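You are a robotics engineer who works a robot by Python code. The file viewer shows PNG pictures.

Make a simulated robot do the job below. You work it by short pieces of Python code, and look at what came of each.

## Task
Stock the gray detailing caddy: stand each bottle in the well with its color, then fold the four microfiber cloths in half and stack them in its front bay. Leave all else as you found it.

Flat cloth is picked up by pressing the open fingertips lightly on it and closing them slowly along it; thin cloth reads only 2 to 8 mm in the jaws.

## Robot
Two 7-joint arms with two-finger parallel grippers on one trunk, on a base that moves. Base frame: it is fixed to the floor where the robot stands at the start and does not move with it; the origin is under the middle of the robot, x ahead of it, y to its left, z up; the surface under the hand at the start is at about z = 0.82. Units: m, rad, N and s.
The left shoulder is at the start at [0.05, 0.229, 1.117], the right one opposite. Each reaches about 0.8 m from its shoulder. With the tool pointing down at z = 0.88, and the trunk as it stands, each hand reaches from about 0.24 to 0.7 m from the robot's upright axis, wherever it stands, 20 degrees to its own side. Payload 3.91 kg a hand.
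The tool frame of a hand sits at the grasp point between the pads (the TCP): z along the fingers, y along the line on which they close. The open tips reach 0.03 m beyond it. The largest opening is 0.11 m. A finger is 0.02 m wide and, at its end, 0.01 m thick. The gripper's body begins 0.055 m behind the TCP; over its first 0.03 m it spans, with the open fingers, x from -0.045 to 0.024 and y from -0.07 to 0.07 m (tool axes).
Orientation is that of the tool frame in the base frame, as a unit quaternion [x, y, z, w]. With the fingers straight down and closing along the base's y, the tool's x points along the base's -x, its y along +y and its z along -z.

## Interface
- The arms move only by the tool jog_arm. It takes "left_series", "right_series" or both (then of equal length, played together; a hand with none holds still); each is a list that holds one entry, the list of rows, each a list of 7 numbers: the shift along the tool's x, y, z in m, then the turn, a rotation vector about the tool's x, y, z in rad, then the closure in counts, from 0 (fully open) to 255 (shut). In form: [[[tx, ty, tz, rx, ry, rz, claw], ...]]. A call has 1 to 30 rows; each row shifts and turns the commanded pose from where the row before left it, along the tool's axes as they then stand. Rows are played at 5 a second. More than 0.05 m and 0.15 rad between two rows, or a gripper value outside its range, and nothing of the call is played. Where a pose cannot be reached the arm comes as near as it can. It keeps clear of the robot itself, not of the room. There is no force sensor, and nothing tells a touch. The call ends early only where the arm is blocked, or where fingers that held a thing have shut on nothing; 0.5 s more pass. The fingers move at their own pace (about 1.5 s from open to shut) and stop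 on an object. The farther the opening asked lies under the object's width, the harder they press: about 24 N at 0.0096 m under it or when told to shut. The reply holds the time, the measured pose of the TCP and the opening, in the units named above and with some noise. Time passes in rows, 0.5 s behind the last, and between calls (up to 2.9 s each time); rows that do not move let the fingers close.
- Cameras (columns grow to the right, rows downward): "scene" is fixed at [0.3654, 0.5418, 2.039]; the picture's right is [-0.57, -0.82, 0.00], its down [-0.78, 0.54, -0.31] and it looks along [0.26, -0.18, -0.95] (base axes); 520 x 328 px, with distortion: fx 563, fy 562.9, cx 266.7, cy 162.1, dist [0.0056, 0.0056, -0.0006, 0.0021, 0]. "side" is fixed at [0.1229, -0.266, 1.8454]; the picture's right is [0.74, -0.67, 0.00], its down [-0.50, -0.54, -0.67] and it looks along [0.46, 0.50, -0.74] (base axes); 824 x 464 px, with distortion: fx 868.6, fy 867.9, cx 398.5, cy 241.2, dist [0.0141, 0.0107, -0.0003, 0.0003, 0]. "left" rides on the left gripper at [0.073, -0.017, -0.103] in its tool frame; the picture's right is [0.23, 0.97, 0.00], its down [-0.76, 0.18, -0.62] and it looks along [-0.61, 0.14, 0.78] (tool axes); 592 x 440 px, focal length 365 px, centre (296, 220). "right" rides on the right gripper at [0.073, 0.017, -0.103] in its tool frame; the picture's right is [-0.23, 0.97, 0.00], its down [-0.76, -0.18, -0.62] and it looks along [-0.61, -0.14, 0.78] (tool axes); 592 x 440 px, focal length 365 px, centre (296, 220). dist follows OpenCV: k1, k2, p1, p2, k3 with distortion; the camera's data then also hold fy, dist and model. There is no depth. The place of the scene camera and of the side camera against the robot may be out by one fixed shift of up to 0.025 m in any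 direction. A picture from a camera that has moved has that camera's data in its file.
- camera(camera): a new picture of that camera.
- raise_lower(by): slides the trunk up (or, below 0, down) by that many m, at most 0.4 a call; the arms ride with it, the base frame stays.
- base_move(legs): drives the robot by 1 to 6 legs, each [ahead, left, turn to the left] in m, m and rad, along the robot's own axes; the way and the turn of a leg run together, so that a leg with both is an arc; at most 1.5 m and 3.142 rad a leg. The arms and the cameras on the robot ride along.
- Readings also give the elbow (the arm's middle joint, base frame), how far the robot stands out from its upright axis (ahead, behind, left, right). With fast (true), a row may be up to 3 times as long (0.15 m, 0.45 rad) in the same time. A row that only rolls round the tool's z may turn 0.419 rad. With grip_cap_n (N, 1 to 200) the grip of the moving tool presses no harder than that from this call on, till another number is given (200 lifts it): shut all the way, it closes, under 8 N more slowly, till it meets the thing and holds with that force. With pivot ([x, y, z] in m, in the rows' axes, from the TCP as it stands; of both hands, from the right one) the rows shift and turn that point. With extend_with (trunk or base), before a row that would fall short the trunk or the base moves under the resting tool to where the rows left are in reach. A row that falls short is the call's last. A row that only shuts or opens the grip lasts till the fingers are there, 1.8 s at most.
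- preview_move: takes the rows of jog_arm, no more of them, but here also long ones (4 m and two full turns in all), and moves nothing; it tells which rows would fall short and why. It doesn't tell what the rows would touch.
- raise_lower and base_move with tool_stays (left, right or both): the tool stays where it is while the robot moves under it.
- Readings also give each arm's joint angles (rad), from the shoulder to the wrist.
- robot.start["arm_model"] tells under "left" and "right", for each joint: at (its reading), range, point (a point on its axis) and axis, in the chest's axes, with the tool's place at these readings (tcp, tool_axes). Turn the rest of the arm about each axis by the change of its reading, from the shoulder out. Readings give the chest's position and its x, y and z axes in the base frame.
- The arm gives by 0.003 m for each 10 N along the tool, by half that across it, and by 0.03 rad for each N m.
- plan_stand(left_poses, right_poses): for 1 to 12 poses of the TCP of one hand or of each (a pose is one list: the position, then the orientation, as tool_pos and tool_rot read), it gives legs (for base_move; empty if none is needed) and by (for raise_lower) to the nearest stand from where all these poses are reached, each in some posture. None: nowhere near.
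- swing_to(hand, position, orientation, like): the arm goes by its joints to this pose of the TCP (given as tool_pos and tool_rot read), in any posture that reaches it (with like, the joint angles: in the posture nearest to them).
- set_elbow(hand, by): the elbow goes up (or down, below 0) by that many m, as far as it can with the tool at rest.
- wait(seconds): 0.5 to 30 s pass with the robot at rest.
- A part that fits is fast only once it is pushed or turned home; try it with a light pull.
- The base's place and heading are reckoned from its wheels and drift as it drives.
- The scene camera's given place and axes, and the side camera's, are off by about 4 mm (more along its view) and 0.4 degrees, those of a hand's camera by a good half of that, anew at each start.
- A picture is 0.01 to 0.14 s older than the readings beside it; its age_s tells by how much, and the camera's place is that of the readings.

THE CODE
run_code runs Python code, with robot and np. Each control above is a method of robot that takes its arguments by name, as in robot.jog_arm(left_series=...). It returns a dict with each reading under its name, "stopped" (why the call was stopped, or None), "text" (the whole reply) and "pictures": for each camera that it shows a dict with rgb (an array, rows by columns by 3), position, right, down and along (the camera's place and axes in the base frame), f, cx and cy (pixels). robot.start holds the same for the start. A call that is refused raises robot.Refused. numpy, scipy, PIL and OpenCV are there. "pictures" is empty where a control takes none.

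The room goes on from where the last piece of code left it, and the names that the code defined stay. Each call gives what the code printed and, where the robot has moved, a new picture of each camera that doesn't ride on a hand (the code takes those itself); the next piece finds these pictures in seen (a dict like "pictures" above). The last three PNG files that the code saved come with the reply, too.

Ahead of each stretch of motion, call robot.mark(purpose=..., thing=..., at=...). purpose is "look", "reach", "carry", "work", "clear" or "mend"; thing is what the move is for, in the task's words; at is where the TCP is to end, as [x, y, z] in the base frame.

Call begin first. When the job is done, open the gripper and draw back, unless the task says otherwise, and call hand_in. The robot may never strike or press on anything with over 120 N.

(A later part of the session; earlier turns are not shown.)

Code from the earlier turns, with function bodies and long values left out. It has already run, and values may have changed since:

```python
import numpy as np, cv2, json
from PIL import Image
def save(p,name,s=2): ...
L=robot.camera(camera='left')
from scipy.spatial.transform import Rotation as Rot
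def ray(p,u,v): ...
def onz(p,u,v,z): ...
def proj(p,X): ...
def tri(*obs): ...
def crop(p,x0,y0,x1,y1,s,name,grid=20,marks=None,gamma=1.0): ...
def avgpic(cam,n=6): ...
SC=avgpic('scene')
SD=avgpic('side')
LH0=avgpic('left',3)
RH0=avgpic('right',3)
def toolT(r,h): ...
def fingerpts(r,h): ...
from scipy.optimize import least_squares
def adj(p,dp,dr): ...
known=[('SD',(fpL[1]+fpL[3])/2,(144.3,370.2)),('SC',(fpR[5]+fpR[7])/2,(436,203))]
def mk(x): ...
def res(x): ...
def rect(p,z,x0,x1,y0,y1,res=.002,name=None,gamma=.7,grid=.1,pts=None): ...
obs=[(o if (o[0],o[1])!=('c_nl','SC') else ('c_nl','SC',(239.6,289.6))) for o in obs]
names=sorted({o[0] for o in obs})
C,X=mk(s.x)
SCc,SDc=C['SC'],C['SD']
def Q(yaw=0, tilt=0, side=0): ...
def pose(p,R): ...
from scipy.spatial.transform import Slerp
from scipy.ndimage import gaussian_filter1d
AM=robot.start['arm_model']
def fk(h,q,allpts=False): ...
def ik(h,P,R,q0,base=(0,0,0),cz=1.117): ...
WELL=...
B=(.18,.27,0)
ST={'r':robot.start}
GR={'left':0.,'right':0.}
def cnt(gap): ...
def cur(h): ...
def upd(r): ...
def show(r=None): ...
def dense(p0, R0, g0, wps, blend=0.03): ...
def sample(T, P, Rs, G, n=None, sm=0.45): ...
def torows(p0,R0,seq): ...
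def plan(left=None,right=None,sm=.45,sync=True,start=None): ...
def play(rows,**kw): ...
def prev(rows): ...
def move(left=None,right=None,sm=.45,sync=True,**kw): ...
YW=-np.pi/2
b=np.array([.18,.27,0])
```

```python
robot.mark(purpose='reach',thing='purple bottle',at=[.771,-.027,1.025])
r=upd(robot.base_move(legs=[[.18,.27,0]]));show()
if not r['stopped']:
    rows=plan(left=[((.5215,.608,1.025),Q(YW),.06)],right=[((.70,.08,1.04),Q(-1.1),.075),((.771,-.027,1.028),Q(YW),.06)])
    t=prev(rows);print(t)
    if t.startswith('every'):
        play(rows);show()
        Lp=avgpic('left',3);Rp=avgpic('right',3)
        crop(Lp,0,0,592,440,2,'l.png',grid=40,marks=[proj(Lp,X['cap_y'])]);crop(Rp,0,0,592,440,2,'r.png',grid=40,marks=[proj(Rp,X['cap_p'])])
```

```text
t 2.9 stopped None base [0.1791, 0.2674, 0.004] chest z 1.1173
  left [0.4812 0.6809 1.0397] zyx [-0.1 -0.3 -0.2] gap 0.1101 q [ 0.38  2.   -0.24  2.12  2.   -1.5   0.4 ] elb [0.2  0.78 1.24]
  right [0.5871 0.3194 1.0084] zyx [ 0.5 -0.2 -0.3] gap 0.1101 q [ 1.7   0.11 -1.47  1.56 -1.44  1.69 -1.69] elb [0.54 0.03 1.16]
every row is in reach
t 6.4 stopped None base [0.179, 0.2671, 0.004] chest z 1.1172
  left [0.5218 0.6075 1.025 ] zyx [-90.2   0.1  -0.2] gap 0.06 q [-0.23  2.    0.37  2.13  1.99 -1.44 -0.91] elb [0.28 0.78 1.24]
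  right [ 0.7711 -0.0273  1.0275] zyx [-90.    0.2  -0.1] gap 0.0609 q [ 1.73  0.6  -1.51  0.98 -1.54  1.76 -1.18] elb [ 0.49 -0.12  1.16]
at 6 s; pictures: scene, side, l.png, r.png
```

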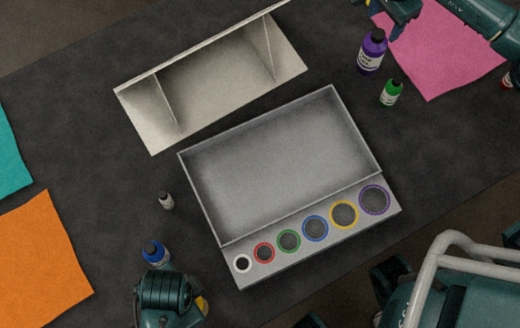

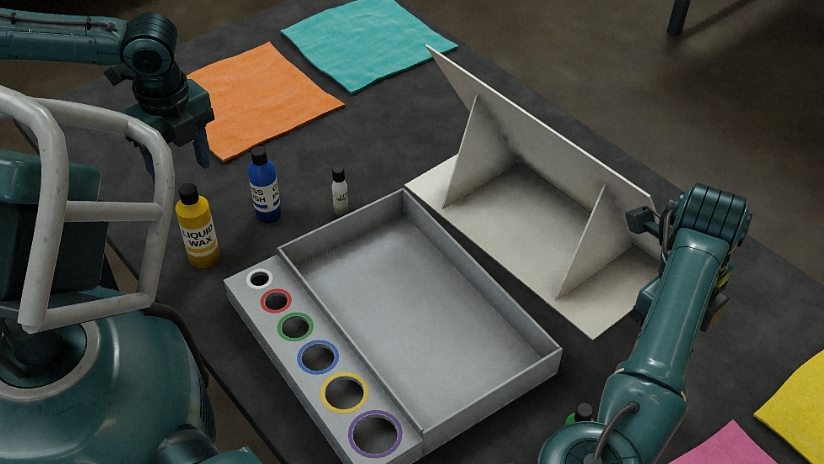

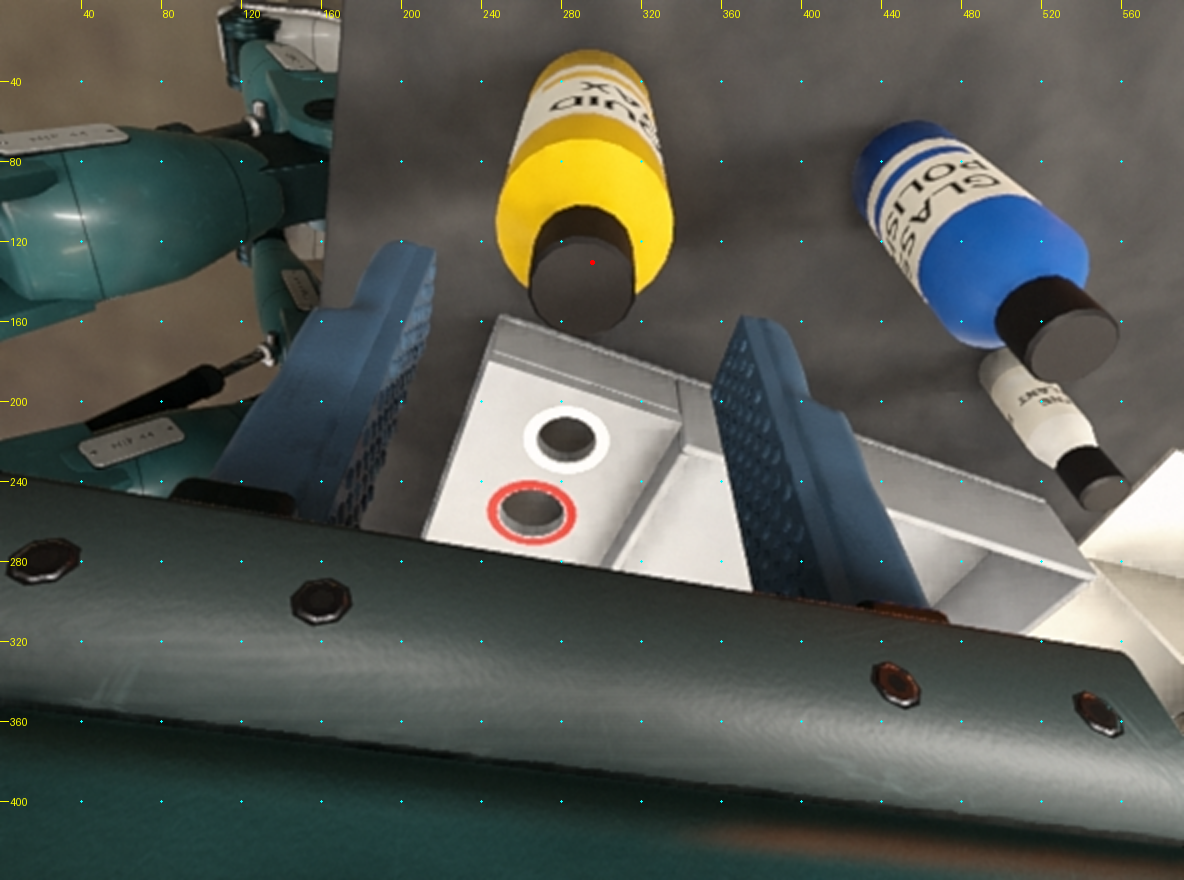

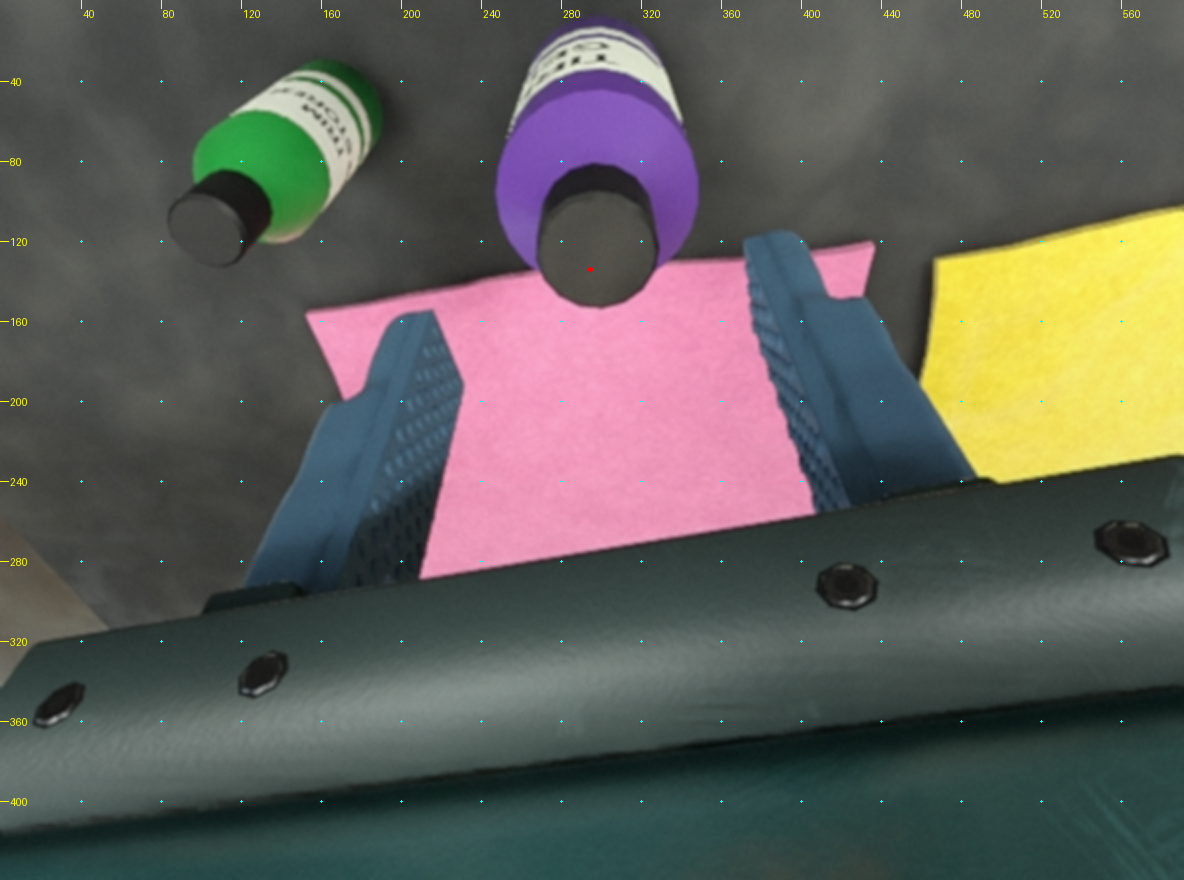

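```python
r1=ST['r'];L1,R1=Lp,Rp
crop(Lp,160,10,420,290,5,'l.png',grid=20);crop(Rp,70,0,480,220,3.5,'r.png',grid=20,gamma=.8)
I=Image.new('RGB',(1400,1200))
I.paste(crop(LH0,100,90,170,180,6,None,grid=10),(0,0));I.paste(crop(LH0,390,150,460,240,6,None,grid=10),(430,0))
I.paste(crop(Lp,480,120,592,300,4.5,None,grid=10),(870,0))
I.paste(crop(RH0,125,150,195,240,6,None,grid=10),(0,600));I.paste(crop(RH0,420,85,490,175,6,None,grid=10),(430,600));I.save('a.png')
```

```text
at 6 s; pictures: l.png, r.png, a.png
```

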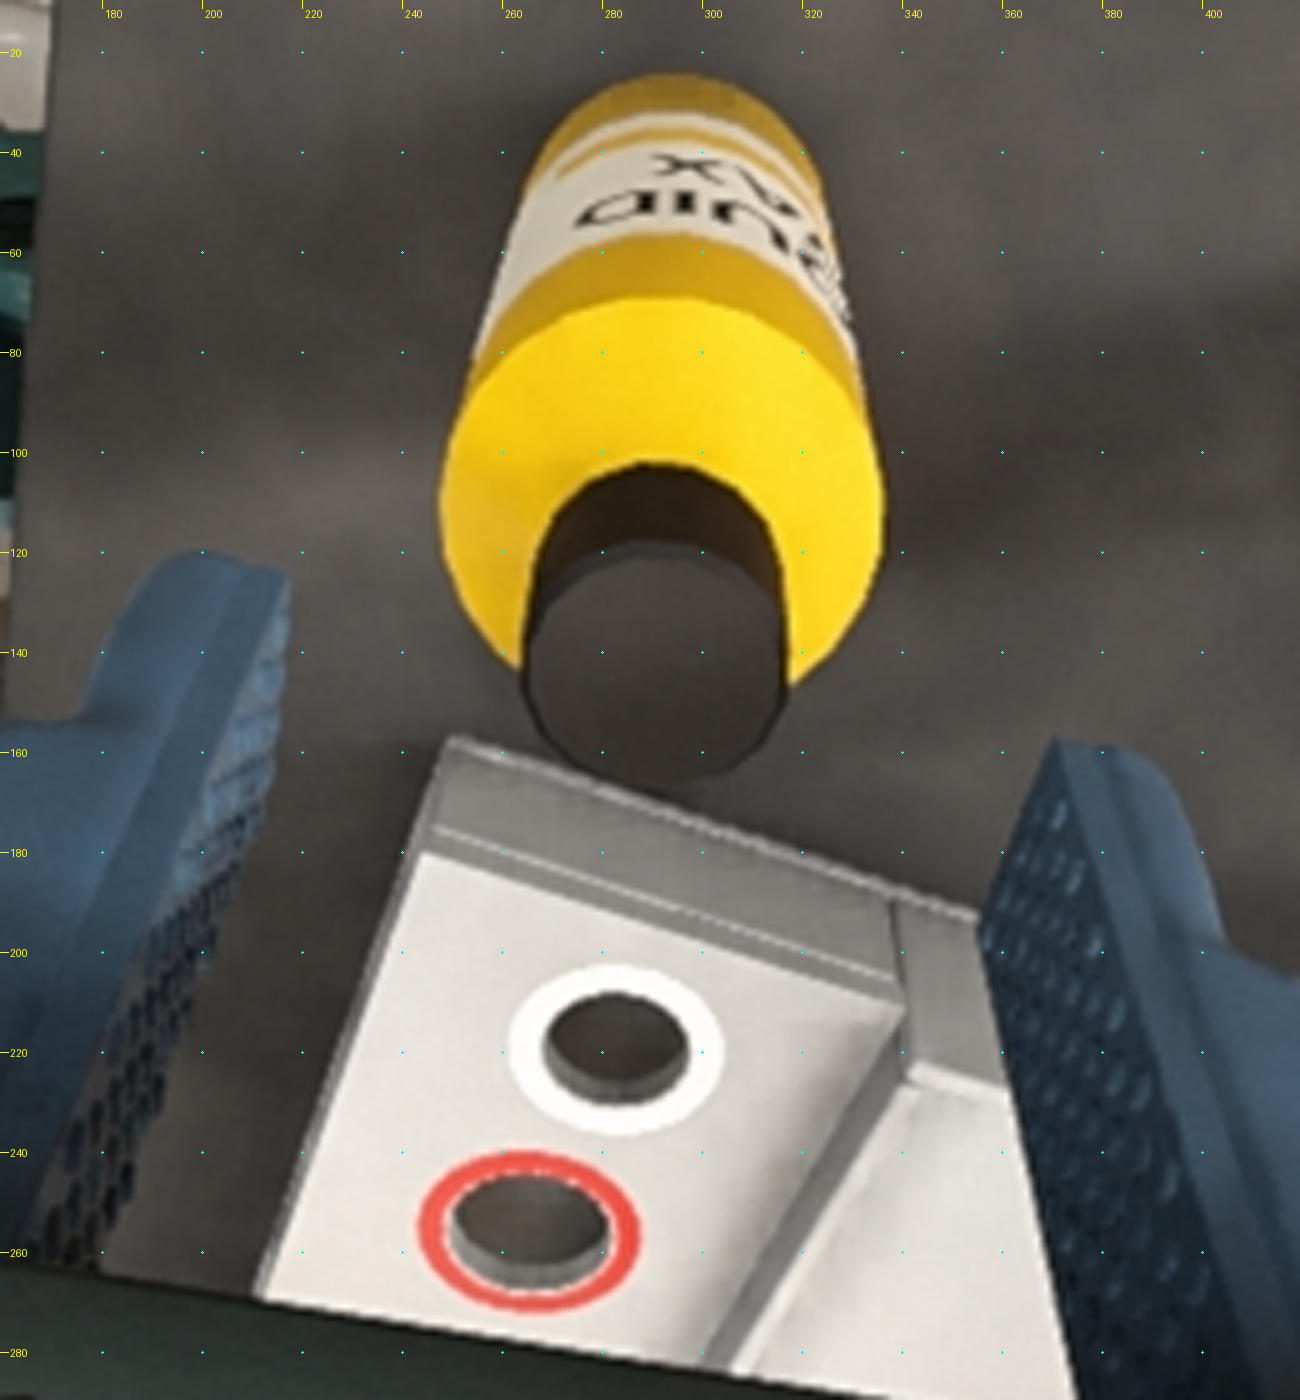

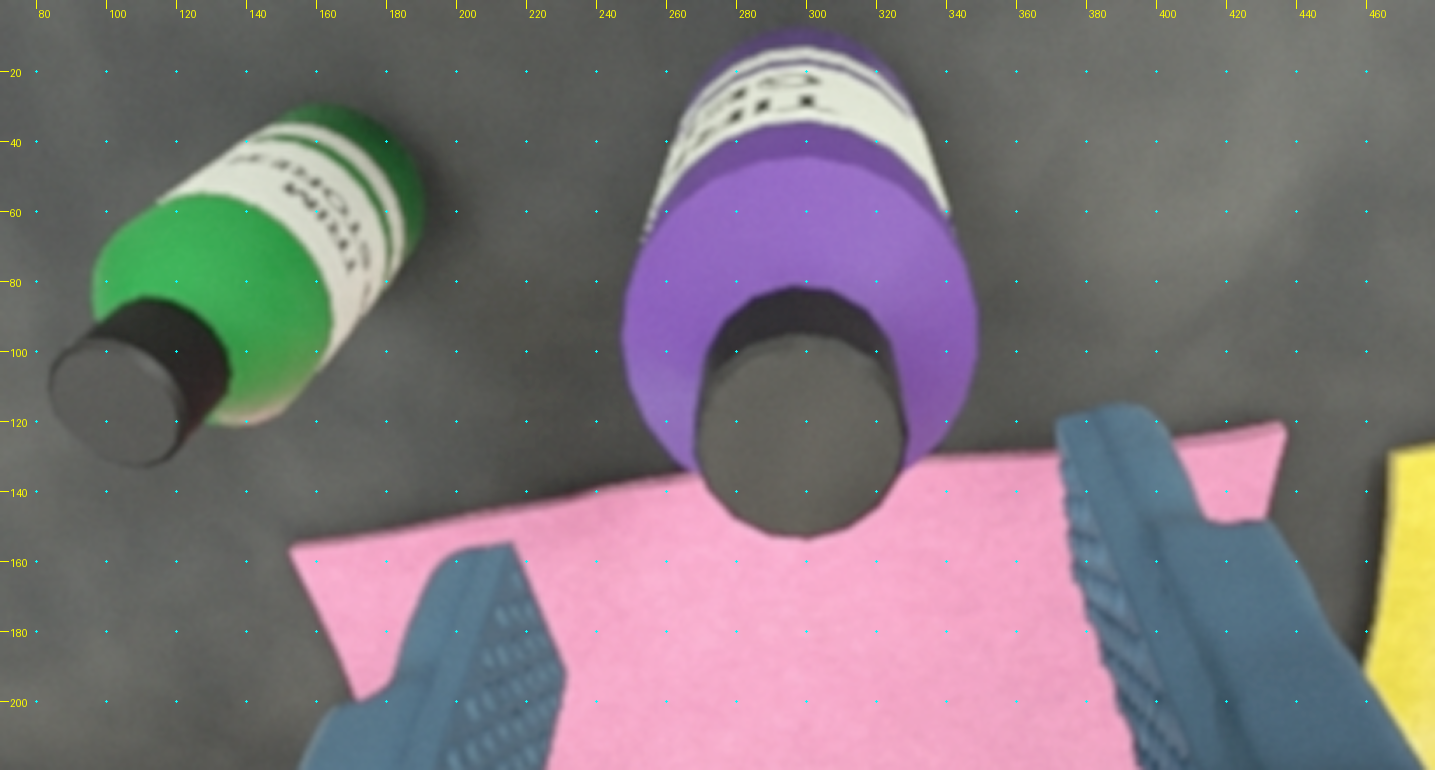

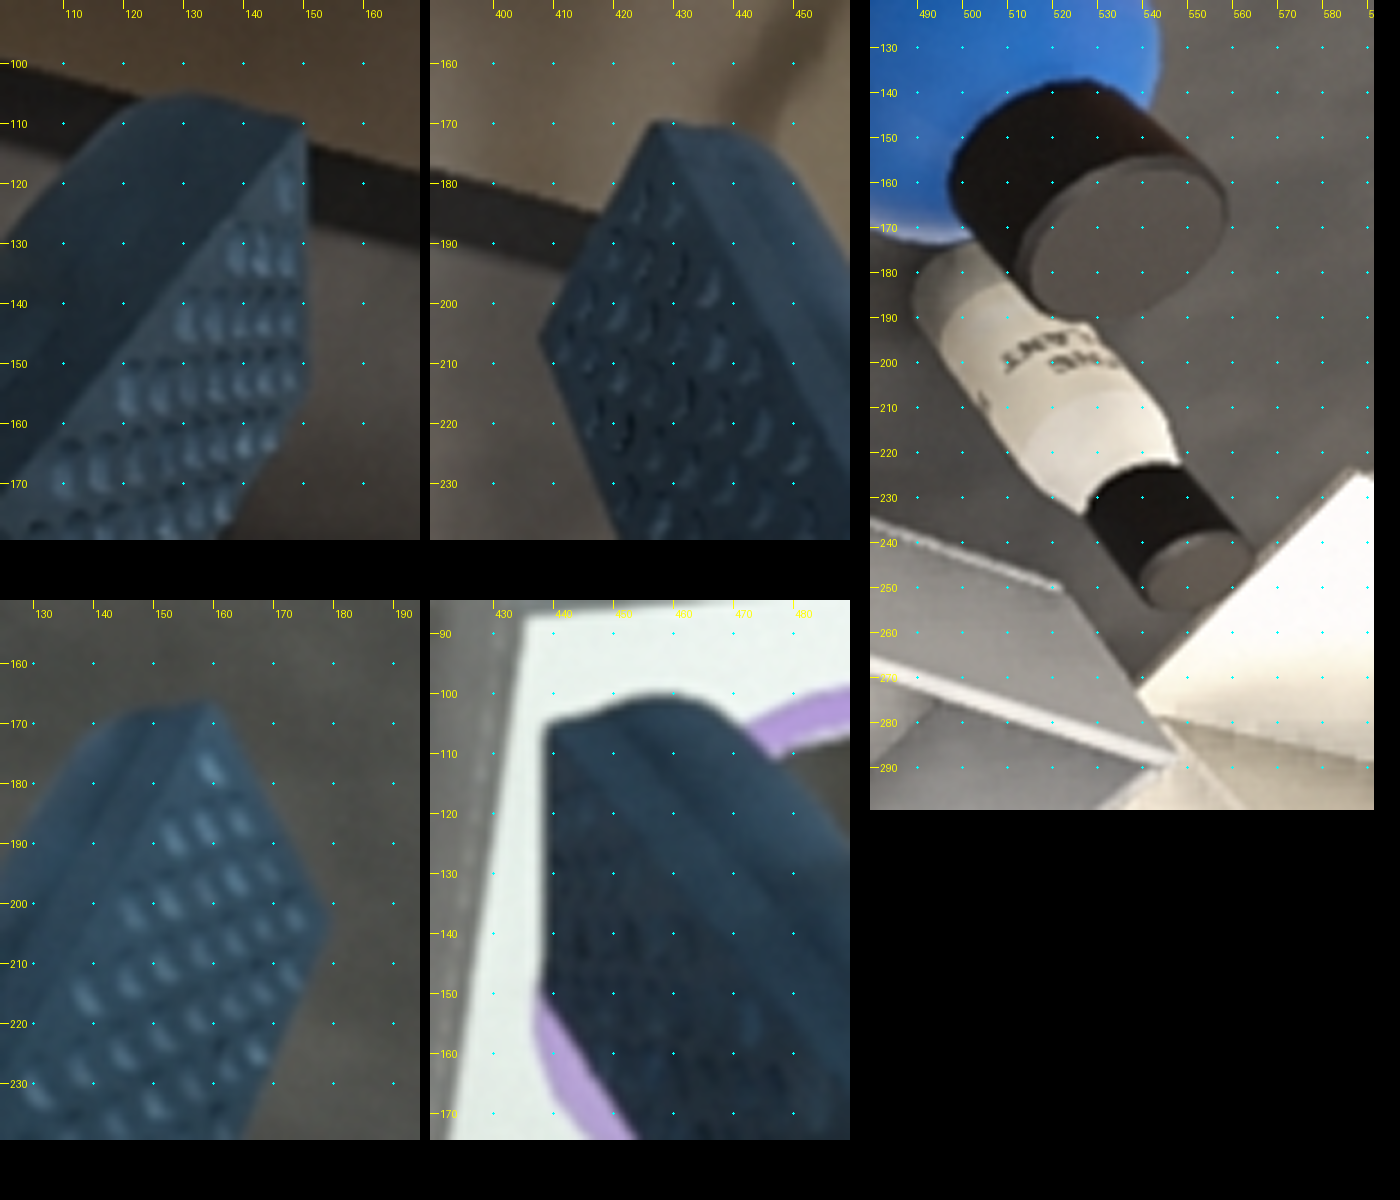

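```python
obs2=list(obs)+[('cap_y','L1',(290.7,143.5)),('cap_b','L1',(536.3,172.2)),('cap_w','L1',(552.7,247.2)),('w_white','L1',(282.8,220.0)),('w_red','L1',(265.4,256.4)),('c_nl','L1',(243.6,180.0)),('bay_nl','L1',(341.2,222.4)),('bay_fl','L1',(548,288)),('sign_nl','L1',(538.7,273.5)),
 ('cap_p','R1',(298.2,125.3)),('cap_g','R1',(102.7,115.3)),('pk_nl','R1',(152.4,156.6)),('pk_fl','R1',(437.0,123.0)),('ye_nl','R1',(466.6,130.2))]
HP={'L':('left',LH0,robot.start),'R':('right',RH0,robot.start),'L1':('left',L1,r1),'R1':('right',R1,r1)}
fobs=[('left',.1101,1,-1,(150.3,110.0)),('left',.1101,-1,-1,(150.7,154.5)),('left',.1101,1,1,(427.0,169.3)),('left',.1101,-1,1,(407.6,205.8)),
 ('right',.1101,1,-1,(160,166.3)),('right',.1101,-1,-1,(179.2,203)),('right',.1101,1,1,(438.4,105)),('right',.1101,-1,1,(438,150)),
 ('left',.06,1,-1,(217.3,124.3)),('left',.06,1,1,(370.6,157.2)),('left',.06,-1,1,(355,195)),
 ('right',.0605,1,-1,(216,154.5)),('right',.0605,-1,-1,(231.5,191.5)),('right',.0605,1,1,(371.3,119.5))]
def intool(p,r,h):
    t,R=toolT(r,h);q=dict(p);q['position']=R.inv().apply(p['position']-t)
    for k in('right','down','along'):q[k]=R.inv().apply(p[k])
    return q
def outtool(q,t,R):
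    p=dict(q);p['position']=R.apply(q['position'])+t
    for k in('right','down','along'):p[k]=R.apply(q[k])
    return p
MT={}
for h,(a,b_) in {'left':('L','L1'),'right':('R','R1')}.items():
    qa=intool(HP[a][1],HP[a][2],h);qb=intool(HP[b_][1],HP[b_][2],h)
    print(h,qa['position'],qb['position'],qa['along'],qb['along'])
    q=dict(qa);q['position']=(qa['position']+qb['position'])/2
    M=Rot.concatenate([Rot.from_matrix(np.array([z['right'],z['down'],z['along']]).T) for z in(qa,qb)]).mean().as_matrix()
    q['right'],q['down'],q['along']=M.T;MT[h]=q
def mk2(x):
    C={'SC':adj(SC,x[:3]+x[3:6],x[6:9]),'SD':adj(SD,x[:3]+x[9:12],x[12:15])}
    M={'left':adj(MT['left'],x[15:18],x[18:21]),'right':adj(MT['right'],x[21:24],x[24:27])}
    for i,(k,(h,p,r)) in enumerate(HP.items()):
        t,R=toolT(r,h);e=x[27+6*i:33+6*i];t=t+e[:3];R=Rot.from_rotvec(e[3:])*R
        if k[-1]=='1':
            Rb=Rot.from_euler('z',x[53]);c=np.array([.18,.27,0]);t=Rb.apply(t-c)+c+[x[51],x[52],0];R=Rb*R
        C[k]=outtool(M[h],t,R)
    return C,M,dict(zip(names,x[57:].reshape(-1,3)))
def res2(x):
    C,M,X=mk2(x);r=[]
    for n,c,uv in obs2: r+=list((proj(C[c],X[n])-uv)/(0.5 if c[0]=='S' else .8))
    for h,g,sx,sy,uv in fobs: r+=list((proj(M[h],[sx*(.01+x[54]),sy*(g/2+x[55]),.03+x[56]])-uv)/.6)
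    for c,P,uv in known: r+=list((proj(C[c],P)-uv)/2)
    sg=np.r_[[.015]*3,([.003]*3+[.005]*3)*2,([.0015]*3+[.003]*3)*2,([.002]*3+[.004]*3)*4,.005,.005,.008,.001,.001,.0007]
    r+=list(x[:57]/sg)
    for grp in (['w_white','w_red','w_green','w_blue','c_nl','c_nr'],['bay_nl','bay_fl','bay_fr','bay_nr'],['or_nr','or_fr','te_nr','pk_fl','ye_nl','pk_nl']):
        z=np.array([X[n][2] for n in grp]); r+=list((z-z.mean())/.0005)
    return np.array(r)
s2=least_squares(res2,np.r_[np.zeros(57),np.array([X[n] for n in names]).ravel()],x_scale=.01)
C,MC,X=mk2(s2.x);x=s2.x;print(s2.cost,'shift',x[:3],'\n',x[3:51].reshape(-1,6),x[51:57])
for n in names: print(n,X[n])
SCc,SDc=C['SC'],C['SD']
def hcam(h,p,r):
    q=outtool(MC[h],*toolT(r,h));q['rgb']=p['rgb'];return q
for k,h,n in(('L1','left','cap_y'),('R1','right','cap_p'),('L1','left','cap_b'),('R1','right','cap_g'),('L1','left','w_white')):
    c=C[k];q=hcam(h,HP[k][1],r1);v=X[n]-c['position']
    print(n,'told',q['position']+sum((v@c[a])*q[a] for a in('right','down','along')))
```

```text
left [ 0.0722 -0.0171 -0.1039] [ 0.0727 -0.017  -0.1037] [-0.6051  0.1421  0.7834] [-0.6071  0.1433  0.7815]
right [ 0.0722  0.0169 -0.1026] [ 0.073   0.0179 -0.1025] [-0.605  -0.1416  0.7836] [-0.6079 -0.1418  0.7812]
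738.0229274771997 shift [ 0.0145  0.0061 -0.0145] 
 [[ 0.0028  0.0005 -0.0011 -0.0144  0.0057 -0.    ]
 [-0.0023 -0.0003  0.0005  0.0028 -0.0054 -0.0005]
 [ 0.0002  0.0008  0.0004 -0.0042  0.0066 -0.0062]
 [-0.0009 -0.0003 -0.0001  0.0007 -0.0025  0.0067]
 [ 0.0009 -0.0004 -0.0014 -0.0013  0.0004  0.0006]
 [ 0.001   0.0002  0.0007 -0.0005 -0.0006 -0.0015]
 [ 0.0028  0.0016  0.0004  0.011  -0.0021  0.0239]
 [-0.0035 -0.002   0.0012 -0.0033  0.0017 -0.0103]] [-0.0042 -0.003   0.012  -0.0004  0.0012 -0.0002]
bay_fl [0.8205 0.4734 0.8771]
bay_fr [0.7614 0.0954 0.8783]
bay_nl [0.59   0.5017 0.8776]
bay_nr [0.5341 0.1263 0.8778]
c_nl [0.4997 0.5148 0.8642]
c_nr [0.4434 0.1383 0.8639]
cap_b [0.6528 0.6185 0.9558]
cap_g [ 0.6677 -0.0043  0.949 ]
cap_p [ 0.768  -0.0231  0.9723]
cap_w [0.7477 0.5461 0.9114]
cap_y [0.5181 0.6061 0.9687]
or_fr [0.921  0.7414 0.831 ]
or_nr [0.6668 0.764  0.8311]
pk_fl [ 0.8713 -0.1106  0.8309]
pk_nl [ 0.6146 -0.083   0.8307]
sign_nl [0.8321 0.4902 0.8577]
te_nr [0.9504 0.759  0.831 ]
w_blue [0.5158 0.3149 0.8642]
w_green [0.525  0.3765 0.8642]
w_red [0.5347 0.4325 0.8638]
w_white [0.5413 0.4816 0.864 ]
ye_nl [ 0.8967 -0.1241  0.8308]
cap_y told [0.5234 0.6028 0.9684]
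cap_p told [ 0.7723 -0.0249  0.9711]
cap_b told [0.6583 0.6102 0.9551]
cap_g told [ 0.6721 -0.0058  0.9476]
w_white told [0.5418 0.4764 0.865 ]
at 6 s; pictures: none, as the robot has not moved
```

```python
obs2=[o for o in obs2 if (o[0],o[1])!=('sign_nl','L1')]
s2=least_squares(res2,s2.x,x_scale=.01)
C,MC,X=mk2(s2.x);x=s2.x;print(s2.cost,'shift',x[:3],'\n',x[3:51].reshape(-1,6),x[51:57])
r=res2(x);print([(o[0],o[1],r[2*i:2*i+2].round(1)) for i,o in enumerate(obs2) if abs(r[2*i:2*i+2]).max()>1.5], r[2*len(obs2):2*len(obs2)+32].round(1))
for n in names: print(n,X[n])
SCc,SDc=C['SC'],C['SD']
for k,h,n in(('L1','left','cap_y'),('R1','right','cap_p'),('L1','left','cap_b'),('L1','left','cap_w'),('R1','right','cap_g'),('L1','left','w_white')):
    c=C[k];q=hcam(h,HP[k][1],r1);v=X[n]-c['position']
    print(n,'told',q['position']+sum((v@c[a])*q[a] for a in('right','down','along')))
```

```text
23.447883217977125 shift [ 0.0131  0.0001 -0.0078] 
 [[ 0.0009 -0.0026 -0.0002 -0.0071  0.004   0.0039]
 [-0.0003  0.0026 -0.0001  0.0024 -0.003  -0.0005]
 [ 0.001   0.0017  0.0008 -0.0009  0.001  -0.0013]
 [-0.0011 -0.0007 -0.0002 -0.0009 -0.0012  0.0052]
 [-0.     -0.0001 -0.0009 -0.0013  0.0006  0.0012]
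 [ 0.002  -0.0004  0.0015  0.0005 -0.0008 -0.0033]
 [-0.0005  0.0013 -0.0013 -0.0004  0.      0.0022]
 [ 0.0002 -0.001   0.0009 -0.0004 -0.0003 -0.0031]] [-0.0019  0.0019 -0.0022 -0.0004  0.0012 -0.0001]
[] [-0.1 -0.3  0.1 -0.3 -0.2  0.5  0.4 -0.5 -0.4 -0.   0.3 -0.6 -0.2 -0.1  0.   0.3  0.   0.1 -0.2  0.4  0.2  0.  -0.2 -0.9  0.6  0.8  0.   0.3  1.1 -0.5 -0.
  0.4]
bay_fl [0.8153 0.4673 0.8813]
bay_fr [0.7612 0.0934 0.8816]
bay_nl [0.5882 0.4997 0.8812]
bay_nr [0.5335 0.1254 0.8813]
c_nl [0.4989 0.514  0.8664]
c_nr [0.4437 0.1375 0.8662]
cap_b [0.6505 0.6153 0.9606]
cap_g [ 0.6696 -0.006   0.9479]
cap_p [ 0.77   -0.0252  0.972 ]
cap_w [0.7431 0.5408 0.9164]
cap_y [0.5203 0.6065 0.9697]
or_fr [0.9239 0.7446 0.829 ]
or_nr [0.6677 0.7669 0.8293]
pk_fl [ 0.8739 -0.1131  0.829 ]
pk_nl [ 0.6166 -0.0842  0.829 ]
sign_nl [0.8609 0.5153 0.8246]
te_nr [0.9536 0.7625 0.8291]
w_blue [0.5153 0.3137 0.8663]
w_green [0.5244 0.3752 0.8664]
w_red [0.5327 0.4308 0.8663]
w_white [0.5398 0.4801 0.8665]
ye_nl [ 0.8994 -0.1267  0.8289]
cap_y told [0.522 0.604 0.971]
cap_p told [ 0.7723 -0.0248  0.9712]
cap_b told [0.6522 0.6128 0.9619]
cap_w told [0.7448 0.5384 0.9177]
cap_g told [ 0.6718 -0.0061  0.9471]
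w_white told [0.5415 0.4777 0.8677]
at 6 s; pictures: none, as the robot has not moved
```

```python
from scipy.ndimage import map_coordinates
def edges(p,uv,nrm,w=5,score=None):
    ts=np.arange(-w,w+.01,.25);im=p['rgb'].astype(float)
    S=uv[:,None,:]+ts[None,:,None]*nrm[:,None,:]
    col=np.stack([map_coordinates(im[...,k],[S[...,1],S[...,0]],order=1,mode='nearest') for k in range(3)],-1)
    if score is None: g=np.linalg.norm(gaussian_filter1d(col,2.5,axis=1,order=1),axis=-1)
    else: g=-gaussian_filter1d(score(col),2.5,axis=1,order=1)
    i=np.argmax(g,1);ok=(i>1)&(i<len(ts)-2)&(g.max(1)>.6)&(uv[:,0]>3)&(uv[:,1]>3)&(uv[:,0]<im.shape[1]-4)&(uv[:,1]<im.shape[0]-4)
    i=np.clip(i,1,len(ts)-2);a,b,c=[g[np.arange(len(i)),i+k] for k in(-1,0,1)]
    t=ts[i]+.25*np.clip(.5*(a-c)/(a-2*b+c-1e-9),-1,1)
    return uv+t[:,None]*nrm,ok
def fitc(p,model,th,ws=(6,3,2),score=None,prior=None):
    # model(th)-> (points, outward-shifted points)
    th=np.array(th,float);th0=th.copy()
    for w in ws:
        A,Bq=model(th);uv=proj(p,A);n=Bq(p,uv)
        e,ok=edges(p,uv,n,w,score)
        f=lambda t:np.r_[((proj(p,model(t)[0])-e)*n).sum(1)[ok],(t-th0)/prior if prior is not None else []]
        s=least_squares(f,th,x_scale=.001,loss='soft_l1',f_scale=.4);th=s.x
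    return th,e[ok],float(np.median(abs(s.fun)))
def circ(c,r,a,R=None):
    d=np.c_[np.cos(a),np.sin(a),0*a];t=np.c_[-np.sin(a),np.cos(a),0*a]
    if R is not None:d=R.apply(d);t=R.apply(t)
    return np.array(c)+r*d,t,d
def normals(A,T,D):
    def f(p,uv):
        t=proj(p,A+1e-4*T)-uv;n=np.c_[t[:,1],-t[:,0]];n/=np.linalg.norm(n,axis=1)[:,None]
        return n*np.sign(((proj(p,A+1e-4*D)-uv)*n).sum(1))[:,None]
    return f
def ringmodel(z,a=None,r=None):
    a=np.linspace(0,2*np.pi,60,endpoint=False) if a is None else a
    def m(th):
        A,T,D=circ([th[0],th[1],z],r or th[2],a);return A,normals(A,T,D)
    return m
def cylmodel(p,zb,h0,h1,r=None,tilt=False):
    def m(th):
        rr=r or th[2];c=np.array([th[0],th[1],zb]);R=Rot.from_rotvec([th[-2],th[-1],0]) if tilt else Rot.identity()
        v=R.inv().apply(p['position']-c);a0=np.arctan2(v[1],v[0]);da=np.arccos(min(.99,rr/np.hypot(v[0],v[1])))
        A,T,D=circ(c,rr,a0+np.linspace(-.9,.9,24)*da,R);ax=R.apply([0,0,1.])
        for s in(-1,1):
            a,t,d=circ(c,rr,np.full(14,a0+s*da),R);A=np.r_[A,a+np.linspace(h0,h1,14)[:,None]*ax];T=np.r_[T,np.tile(ax,(14,1))];D=np.r_[D,d]
        return A,normals(A,T,D)
    return m
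ZT=.824;ZP=.8663
cl=dict(C['L1']);cl['rgb']=L1['rgb'];cr=dict(C['R1']);cr['rgb']=R1['rgb'];mk_l=[];mk_r=[]
for p,n,r0,mm in((cl,'cap_y',.023,mk_l),(cl,'cap_b',.02,mk_l),(cr,'cap_p',.026,mk_r),(cr,'cap_g',.017,mk_r)):
    th,e,q=fitc(p,cylmodel(p,ZT,.003,.08),[*X[n][:2],r0]);print(n,X[n],th,q);mm+=list(e)
for n,r0 in(('w_white',.013),('w_red',.016)):
    for rr in(r0,r0+.0065):
        th,e,q=fitc(cl,ringmodel(ZP),[*X[n][:2],rr],ws=(2,1.5));print(n,th,q);mk_l+=list(e)
SD1=dict(SDc);SD1['rgb']=avgpic('side')['rgb'];SCc['rgb']=SC['rgb']
for n,(a,b_,r0) in WELL.items():
    print(n,[fitc(p,ringmodel(ZP),[a-.001,b_,r0+.0065],ws=(1.5,1.25))[0] for p in(SD1,SCc)])
crop(cl,160,10,592,290,3,'l.png',grid=0,marks=mk_l);crop(cr,70,0,480,220,3,'r.png',grid=0,marks=mk_r)
```

```text
cap_y [0.5203 0.6065 0.9697] [0.5222 0.5991 0.0267] 0.19913422555288385
cap_b [0.6505 0.6153 0.9606] [0.652  0.6143 0.0216] 0.25075199373452145
cap_p [ 0.77   -0.0252  0.972 ] [ 0.7683 -0.0328  0.0305] 0.14586781022624518
cap_g [ 0.6696 -0.006   0.9479] [ 0.6679 -0.007   0.0186] 0.19303064372174228
w_white [0.5398 0.4799 0.0133] 0.0809842681326087
w_white [0.5398 0.4796 0.0197] 0.08988671642616587
w_red [0.5327 0.431  0.0157] 0.11384050278848291
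w_red [0.5326 0.4306 0.022 ] 0.07238081229912177
white [array([0.5398, 0.4802, 0.0193]), array([0.5397, 0.4803, 0.0194])]
red [array([0.5325, 0.4305, 0.0223]), array([0.5325, 0.4308, 0.0222])]
green [array([0.5246, 0.3752, 0.0254]), array([0.5244, 0.3751, 0.0253])]
blue [array([0.5157, 0.3139, 0.0284]), array([0.5154, 0.3138, 0.0283])]
yellow [array([0.5059, 0.2466, 0.0314]), array([0.5056, 0.2461, 0.0319])]
purple [array([0.4953, 0.1736, 0.0343]), array([0.4949, 0.1728, 0.0342])]
at 6 s; pictures: l.png, r.png
```

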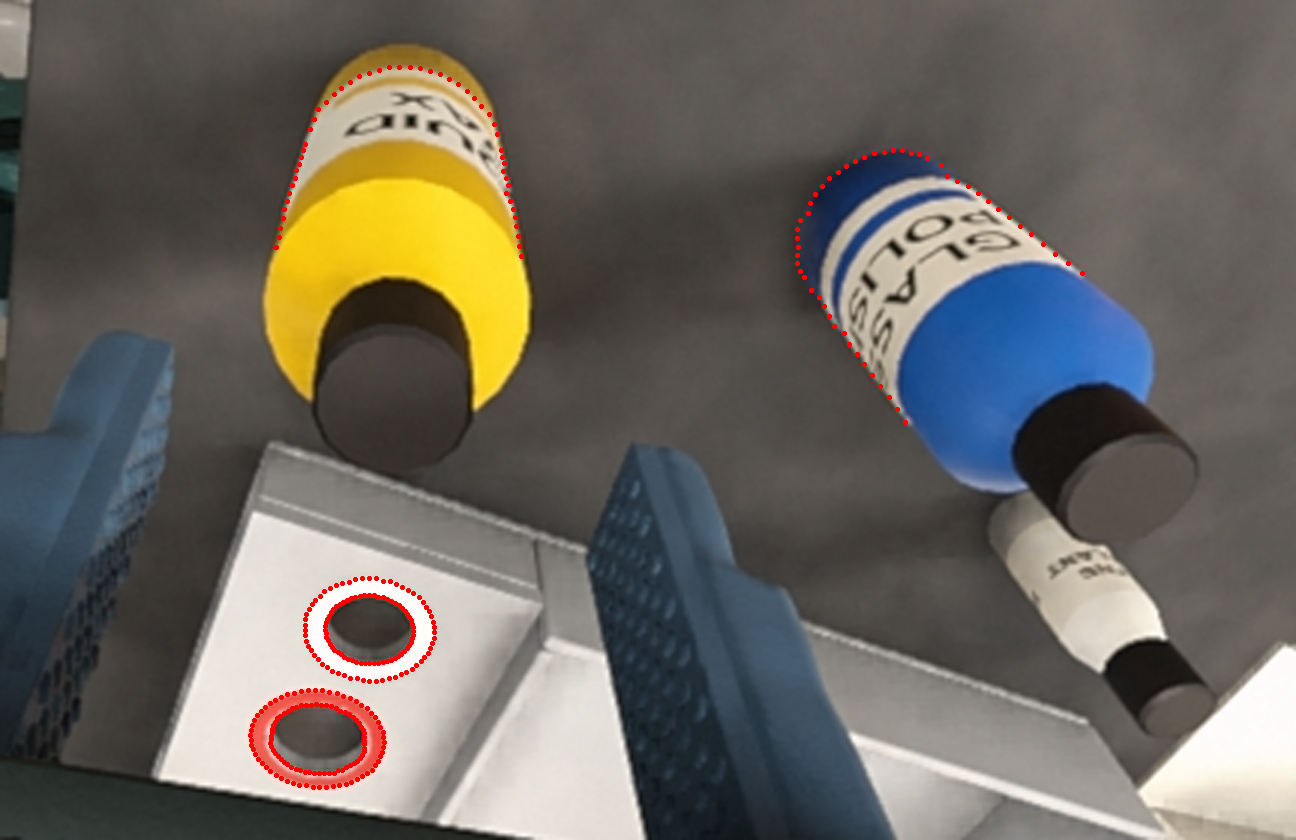

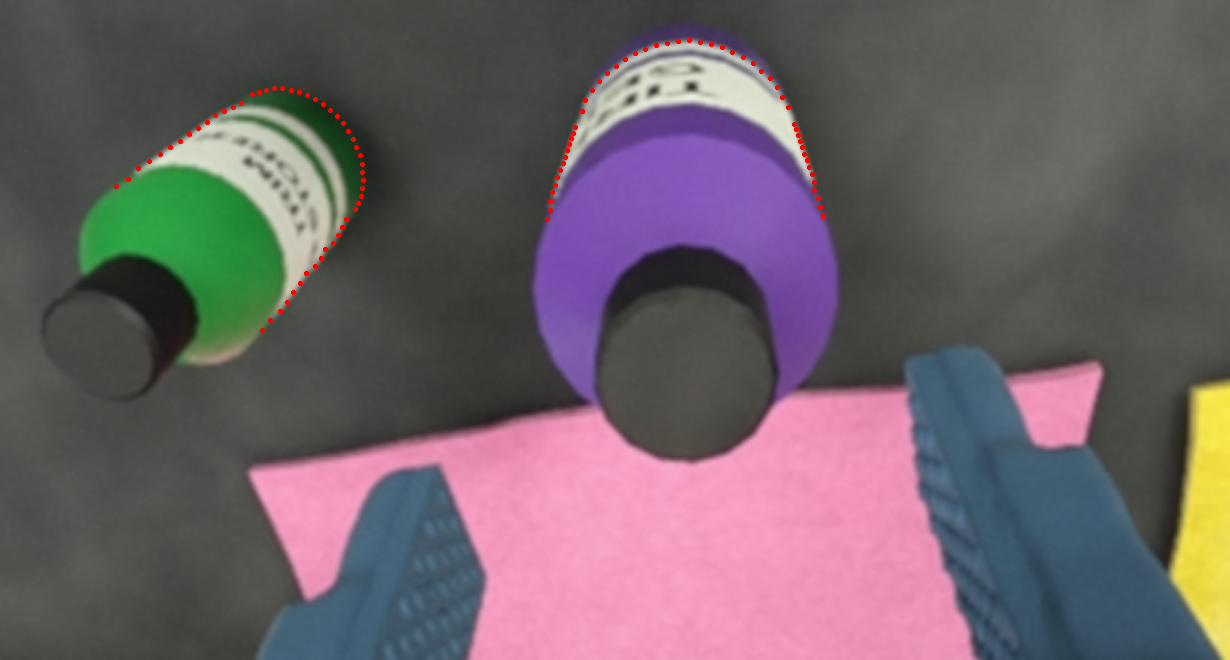

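```python
def chroma(col):
    m=col.mean(-1,keepdims=True);return 400*np.linalg.norm(col-m,axis=-1)/(m[...,0]+15)
mk_l=[];mk_r=[]
for p,n,r0,mm,rc in((cl,'cap_y',.0235,mk_l,.0125),(cl,'cap_b',.02,mk_l,.0115),(cr,'cap_p',.0265,mk_r,.014),(cr,'cap_g',.017,mk_r,.0105)):
    def m(th):
        A,nf=cylmodel(p,th[1],.03,.075)([*X[n][:2],th[0]]);return A,nf
    # sides by plain edges, bottom by colour
    def ms(th):
        A,nf=m([th[0],ZT]);return A[24:],(lambda p_,uv:nf(p_,proj(p_,A))[24:])
    th,e,q=fitc(p,ms,[r0],ws=(3,2));rr=th[0];mm+=list(e)
    def mb(th):
        A,nf=m([rr,th[0]]);return A[:24],(lambda p_,uv:nf(p_,proj(p_,A))[:24])
    t2,e,q2=fitc(p,mb,[ZT],ws=(5,2),score=chroma);mm+=list(e)
    v=p['position']-X[n];a0=np.arctan2(v[1],v[0])
    def mc(th):
        A,T,D=circ([*X[n][:2],th[1]],th[0],a0+np.linspace(-1.3,1.3,30));return A,normals(A,T,D)
    t3,e,q3=fitc(p,mc,[rc,X[n][2]-.022],ws=(5,3),score=lambda c:-chroma(c));mm+=list(e)
    print(n,'r',th,q,'zb',t2,q2,'cap r, bottom z',t3,'cap h',X[n][2]-t3[1])
for n,(a,b_,r0) in WELL.items():
    print(n,[fitc(p,ringmodel(ZP),[a-.001,b_,r0],ws=(1.25,1.25))[0] for p in(SD1,)])
crop(cl,160,10,592,290,3,'l.png',grid=0,marks=mk_l);crop(cr,70,0,480,220,3,'r.png',grid=0,marks=mk_r)
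crop(SD1,230,250,430,464,6,'a.png',grid=0)
```

```text
cap_y r [0.0242] 0.6233104198786432 zb [0.8226] 0.3022560069360481 cap r, bottom z [0.0117 0.9509] cap h 0.01876130097044837
cap_b r [0.0212] 0.333197504463071 zb [0.8281] 0.2980731660088157 cap r, bottom z [0.0109 0.9422] cap h 0.018328654592638882
cap_p r [0.0275] 0.20304017638701816 zb [0.8309] 0.2189342232633631 cap r, bottom z [0.0136 0.9545] cap h 0.01752407964574665
cap_g r [0.0183] 0.3636517015279279 zb [0.8293] 0.42003352695237534 cap r, bottom z [0.0093 0.9293] cap h 0.01861052713276312
white [array([0.5398, 0.48  , 0.0136])]
red [array([0.5324, 0.4301, 0.0159])]
green [array([0.5243, 0.3748, 0.019 ])]
blue [array([0.5154, 0.3137, 0.0219])]
yellow [array([0.5058, 0.2466, 0.0254])]
purple [array([0.4951, 0.1735, 0.0279])]
at 6 s; pictures: l.png, r.png, a.png
```

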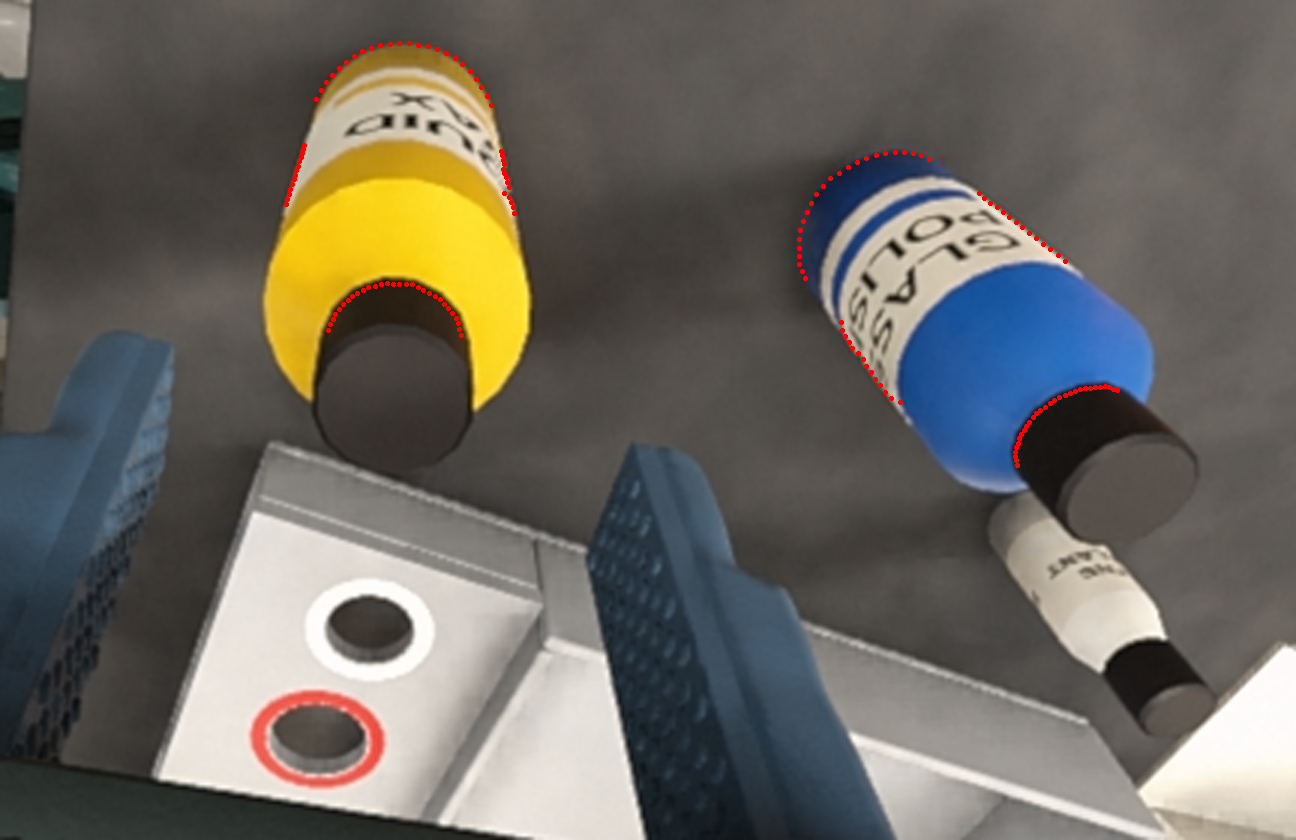

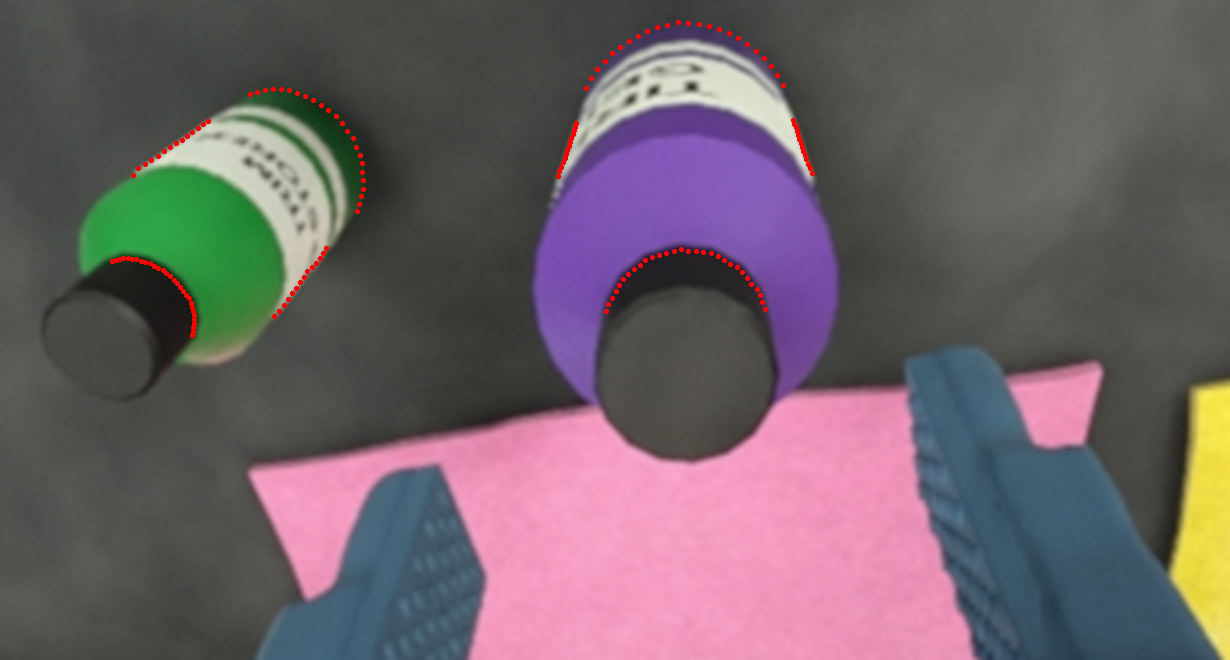

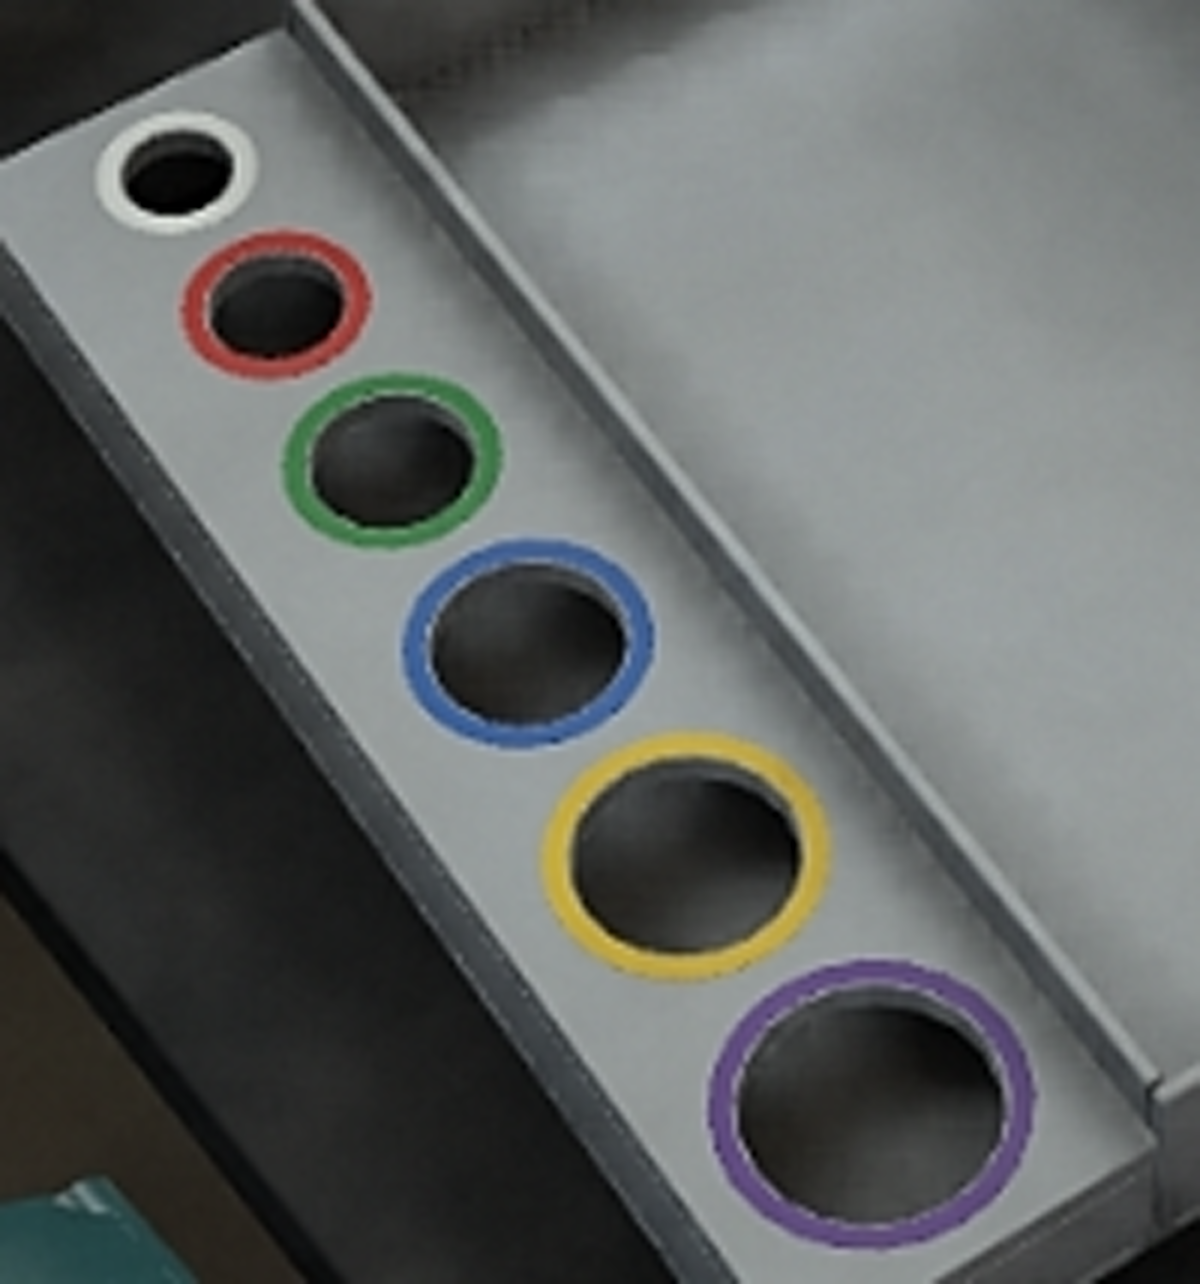

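```python
WELL={'white':(.5398,.4801,.013),'red':(.5325,.4307,.016),'green':(.5245,.3752,.019),'blue':(.5155,.3139,.022),'yellow':(.5058,.2464,.025),'purple':(.4951,.1733,.028)}
RB={'white':.012,'red':.015,'green':.018,'blue':.021,'yellow':.024,'purple':.027}
def grip(hs,gap=0,**kw):
    g=round(cnt(gap));return play({h:[[0,0,0,0,0,0,float(g)]] for h in hs},**kw)
def still(n=1,hs=('left',),**kw): return play({h:[[0,0,0,0,0,0,GR[h]]]*n for h in hs},**kw)
robot.mark(purpose='reach',thing='purple and yellow bottles',at=[.7723,-.0248,.984])
move(left=[((.522,.604,1.005),Q(YW),.05,.08),((.522,.604,.984),Q(YW),.044,.06)],right=[((.7723,-.0248,1.005),Q(YW),.05,.08),((.7723,-.0248,.984),Q(YW),.046,.06)]);show()
grip(['left','right'],0,grip_cap_n=15);show()
rg=ST['r'];Lg=avgpic('left',3);Rg=avgpic('right',3)
crop(Lg,140,0,450,300,3,'l.png',grid=20);crop(Rg,140,0,450,300,3,'r.png',grid=20)
```

```text
t 8.1 stopped None base [0.179, 0.2671, 0.004] chest z 1.1172
  left [0.5217 0.6044 0.9832] zyx [-90.2  -0.1   0.1] gap 0.0432 q [-0.31  1.98  0.33  2.18  1.89 -1.34 -0.87] elb [0.28 0.78 1.23]
  right [ 0.7726 -0.0251  0.9839] zyx [-90.    0.1   0.4] gap 0.0477 q [ 1.65  0.62 -1.52  1.03 -1.57  1.68 -1.16] elb [ 0.49 -0.13  1.14]
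t 9.4 stopped None base [0.179, 0.2671, 0.004] chest z 1.1172
  left [0.5217 0.6044 0.9832] zyx [-90.2  -0.1   0.2] gap 0.0255 q [-0.31  1.98  0.33  2.18  1.89 -1.34 -0.87] elb [0.28 0.78 1.23]
  right [ 0.7731 -0.0248  0.9838] zyx [-90.   -0.4   0.2] gap 0.0282 q [ 1.65  0.62 -1.53  1.02 -1.57  1.68 -1.16] elb [ 0.49 -0.12  1.14]
at 9 s; pictures: scene, side, l.png, r.png
```

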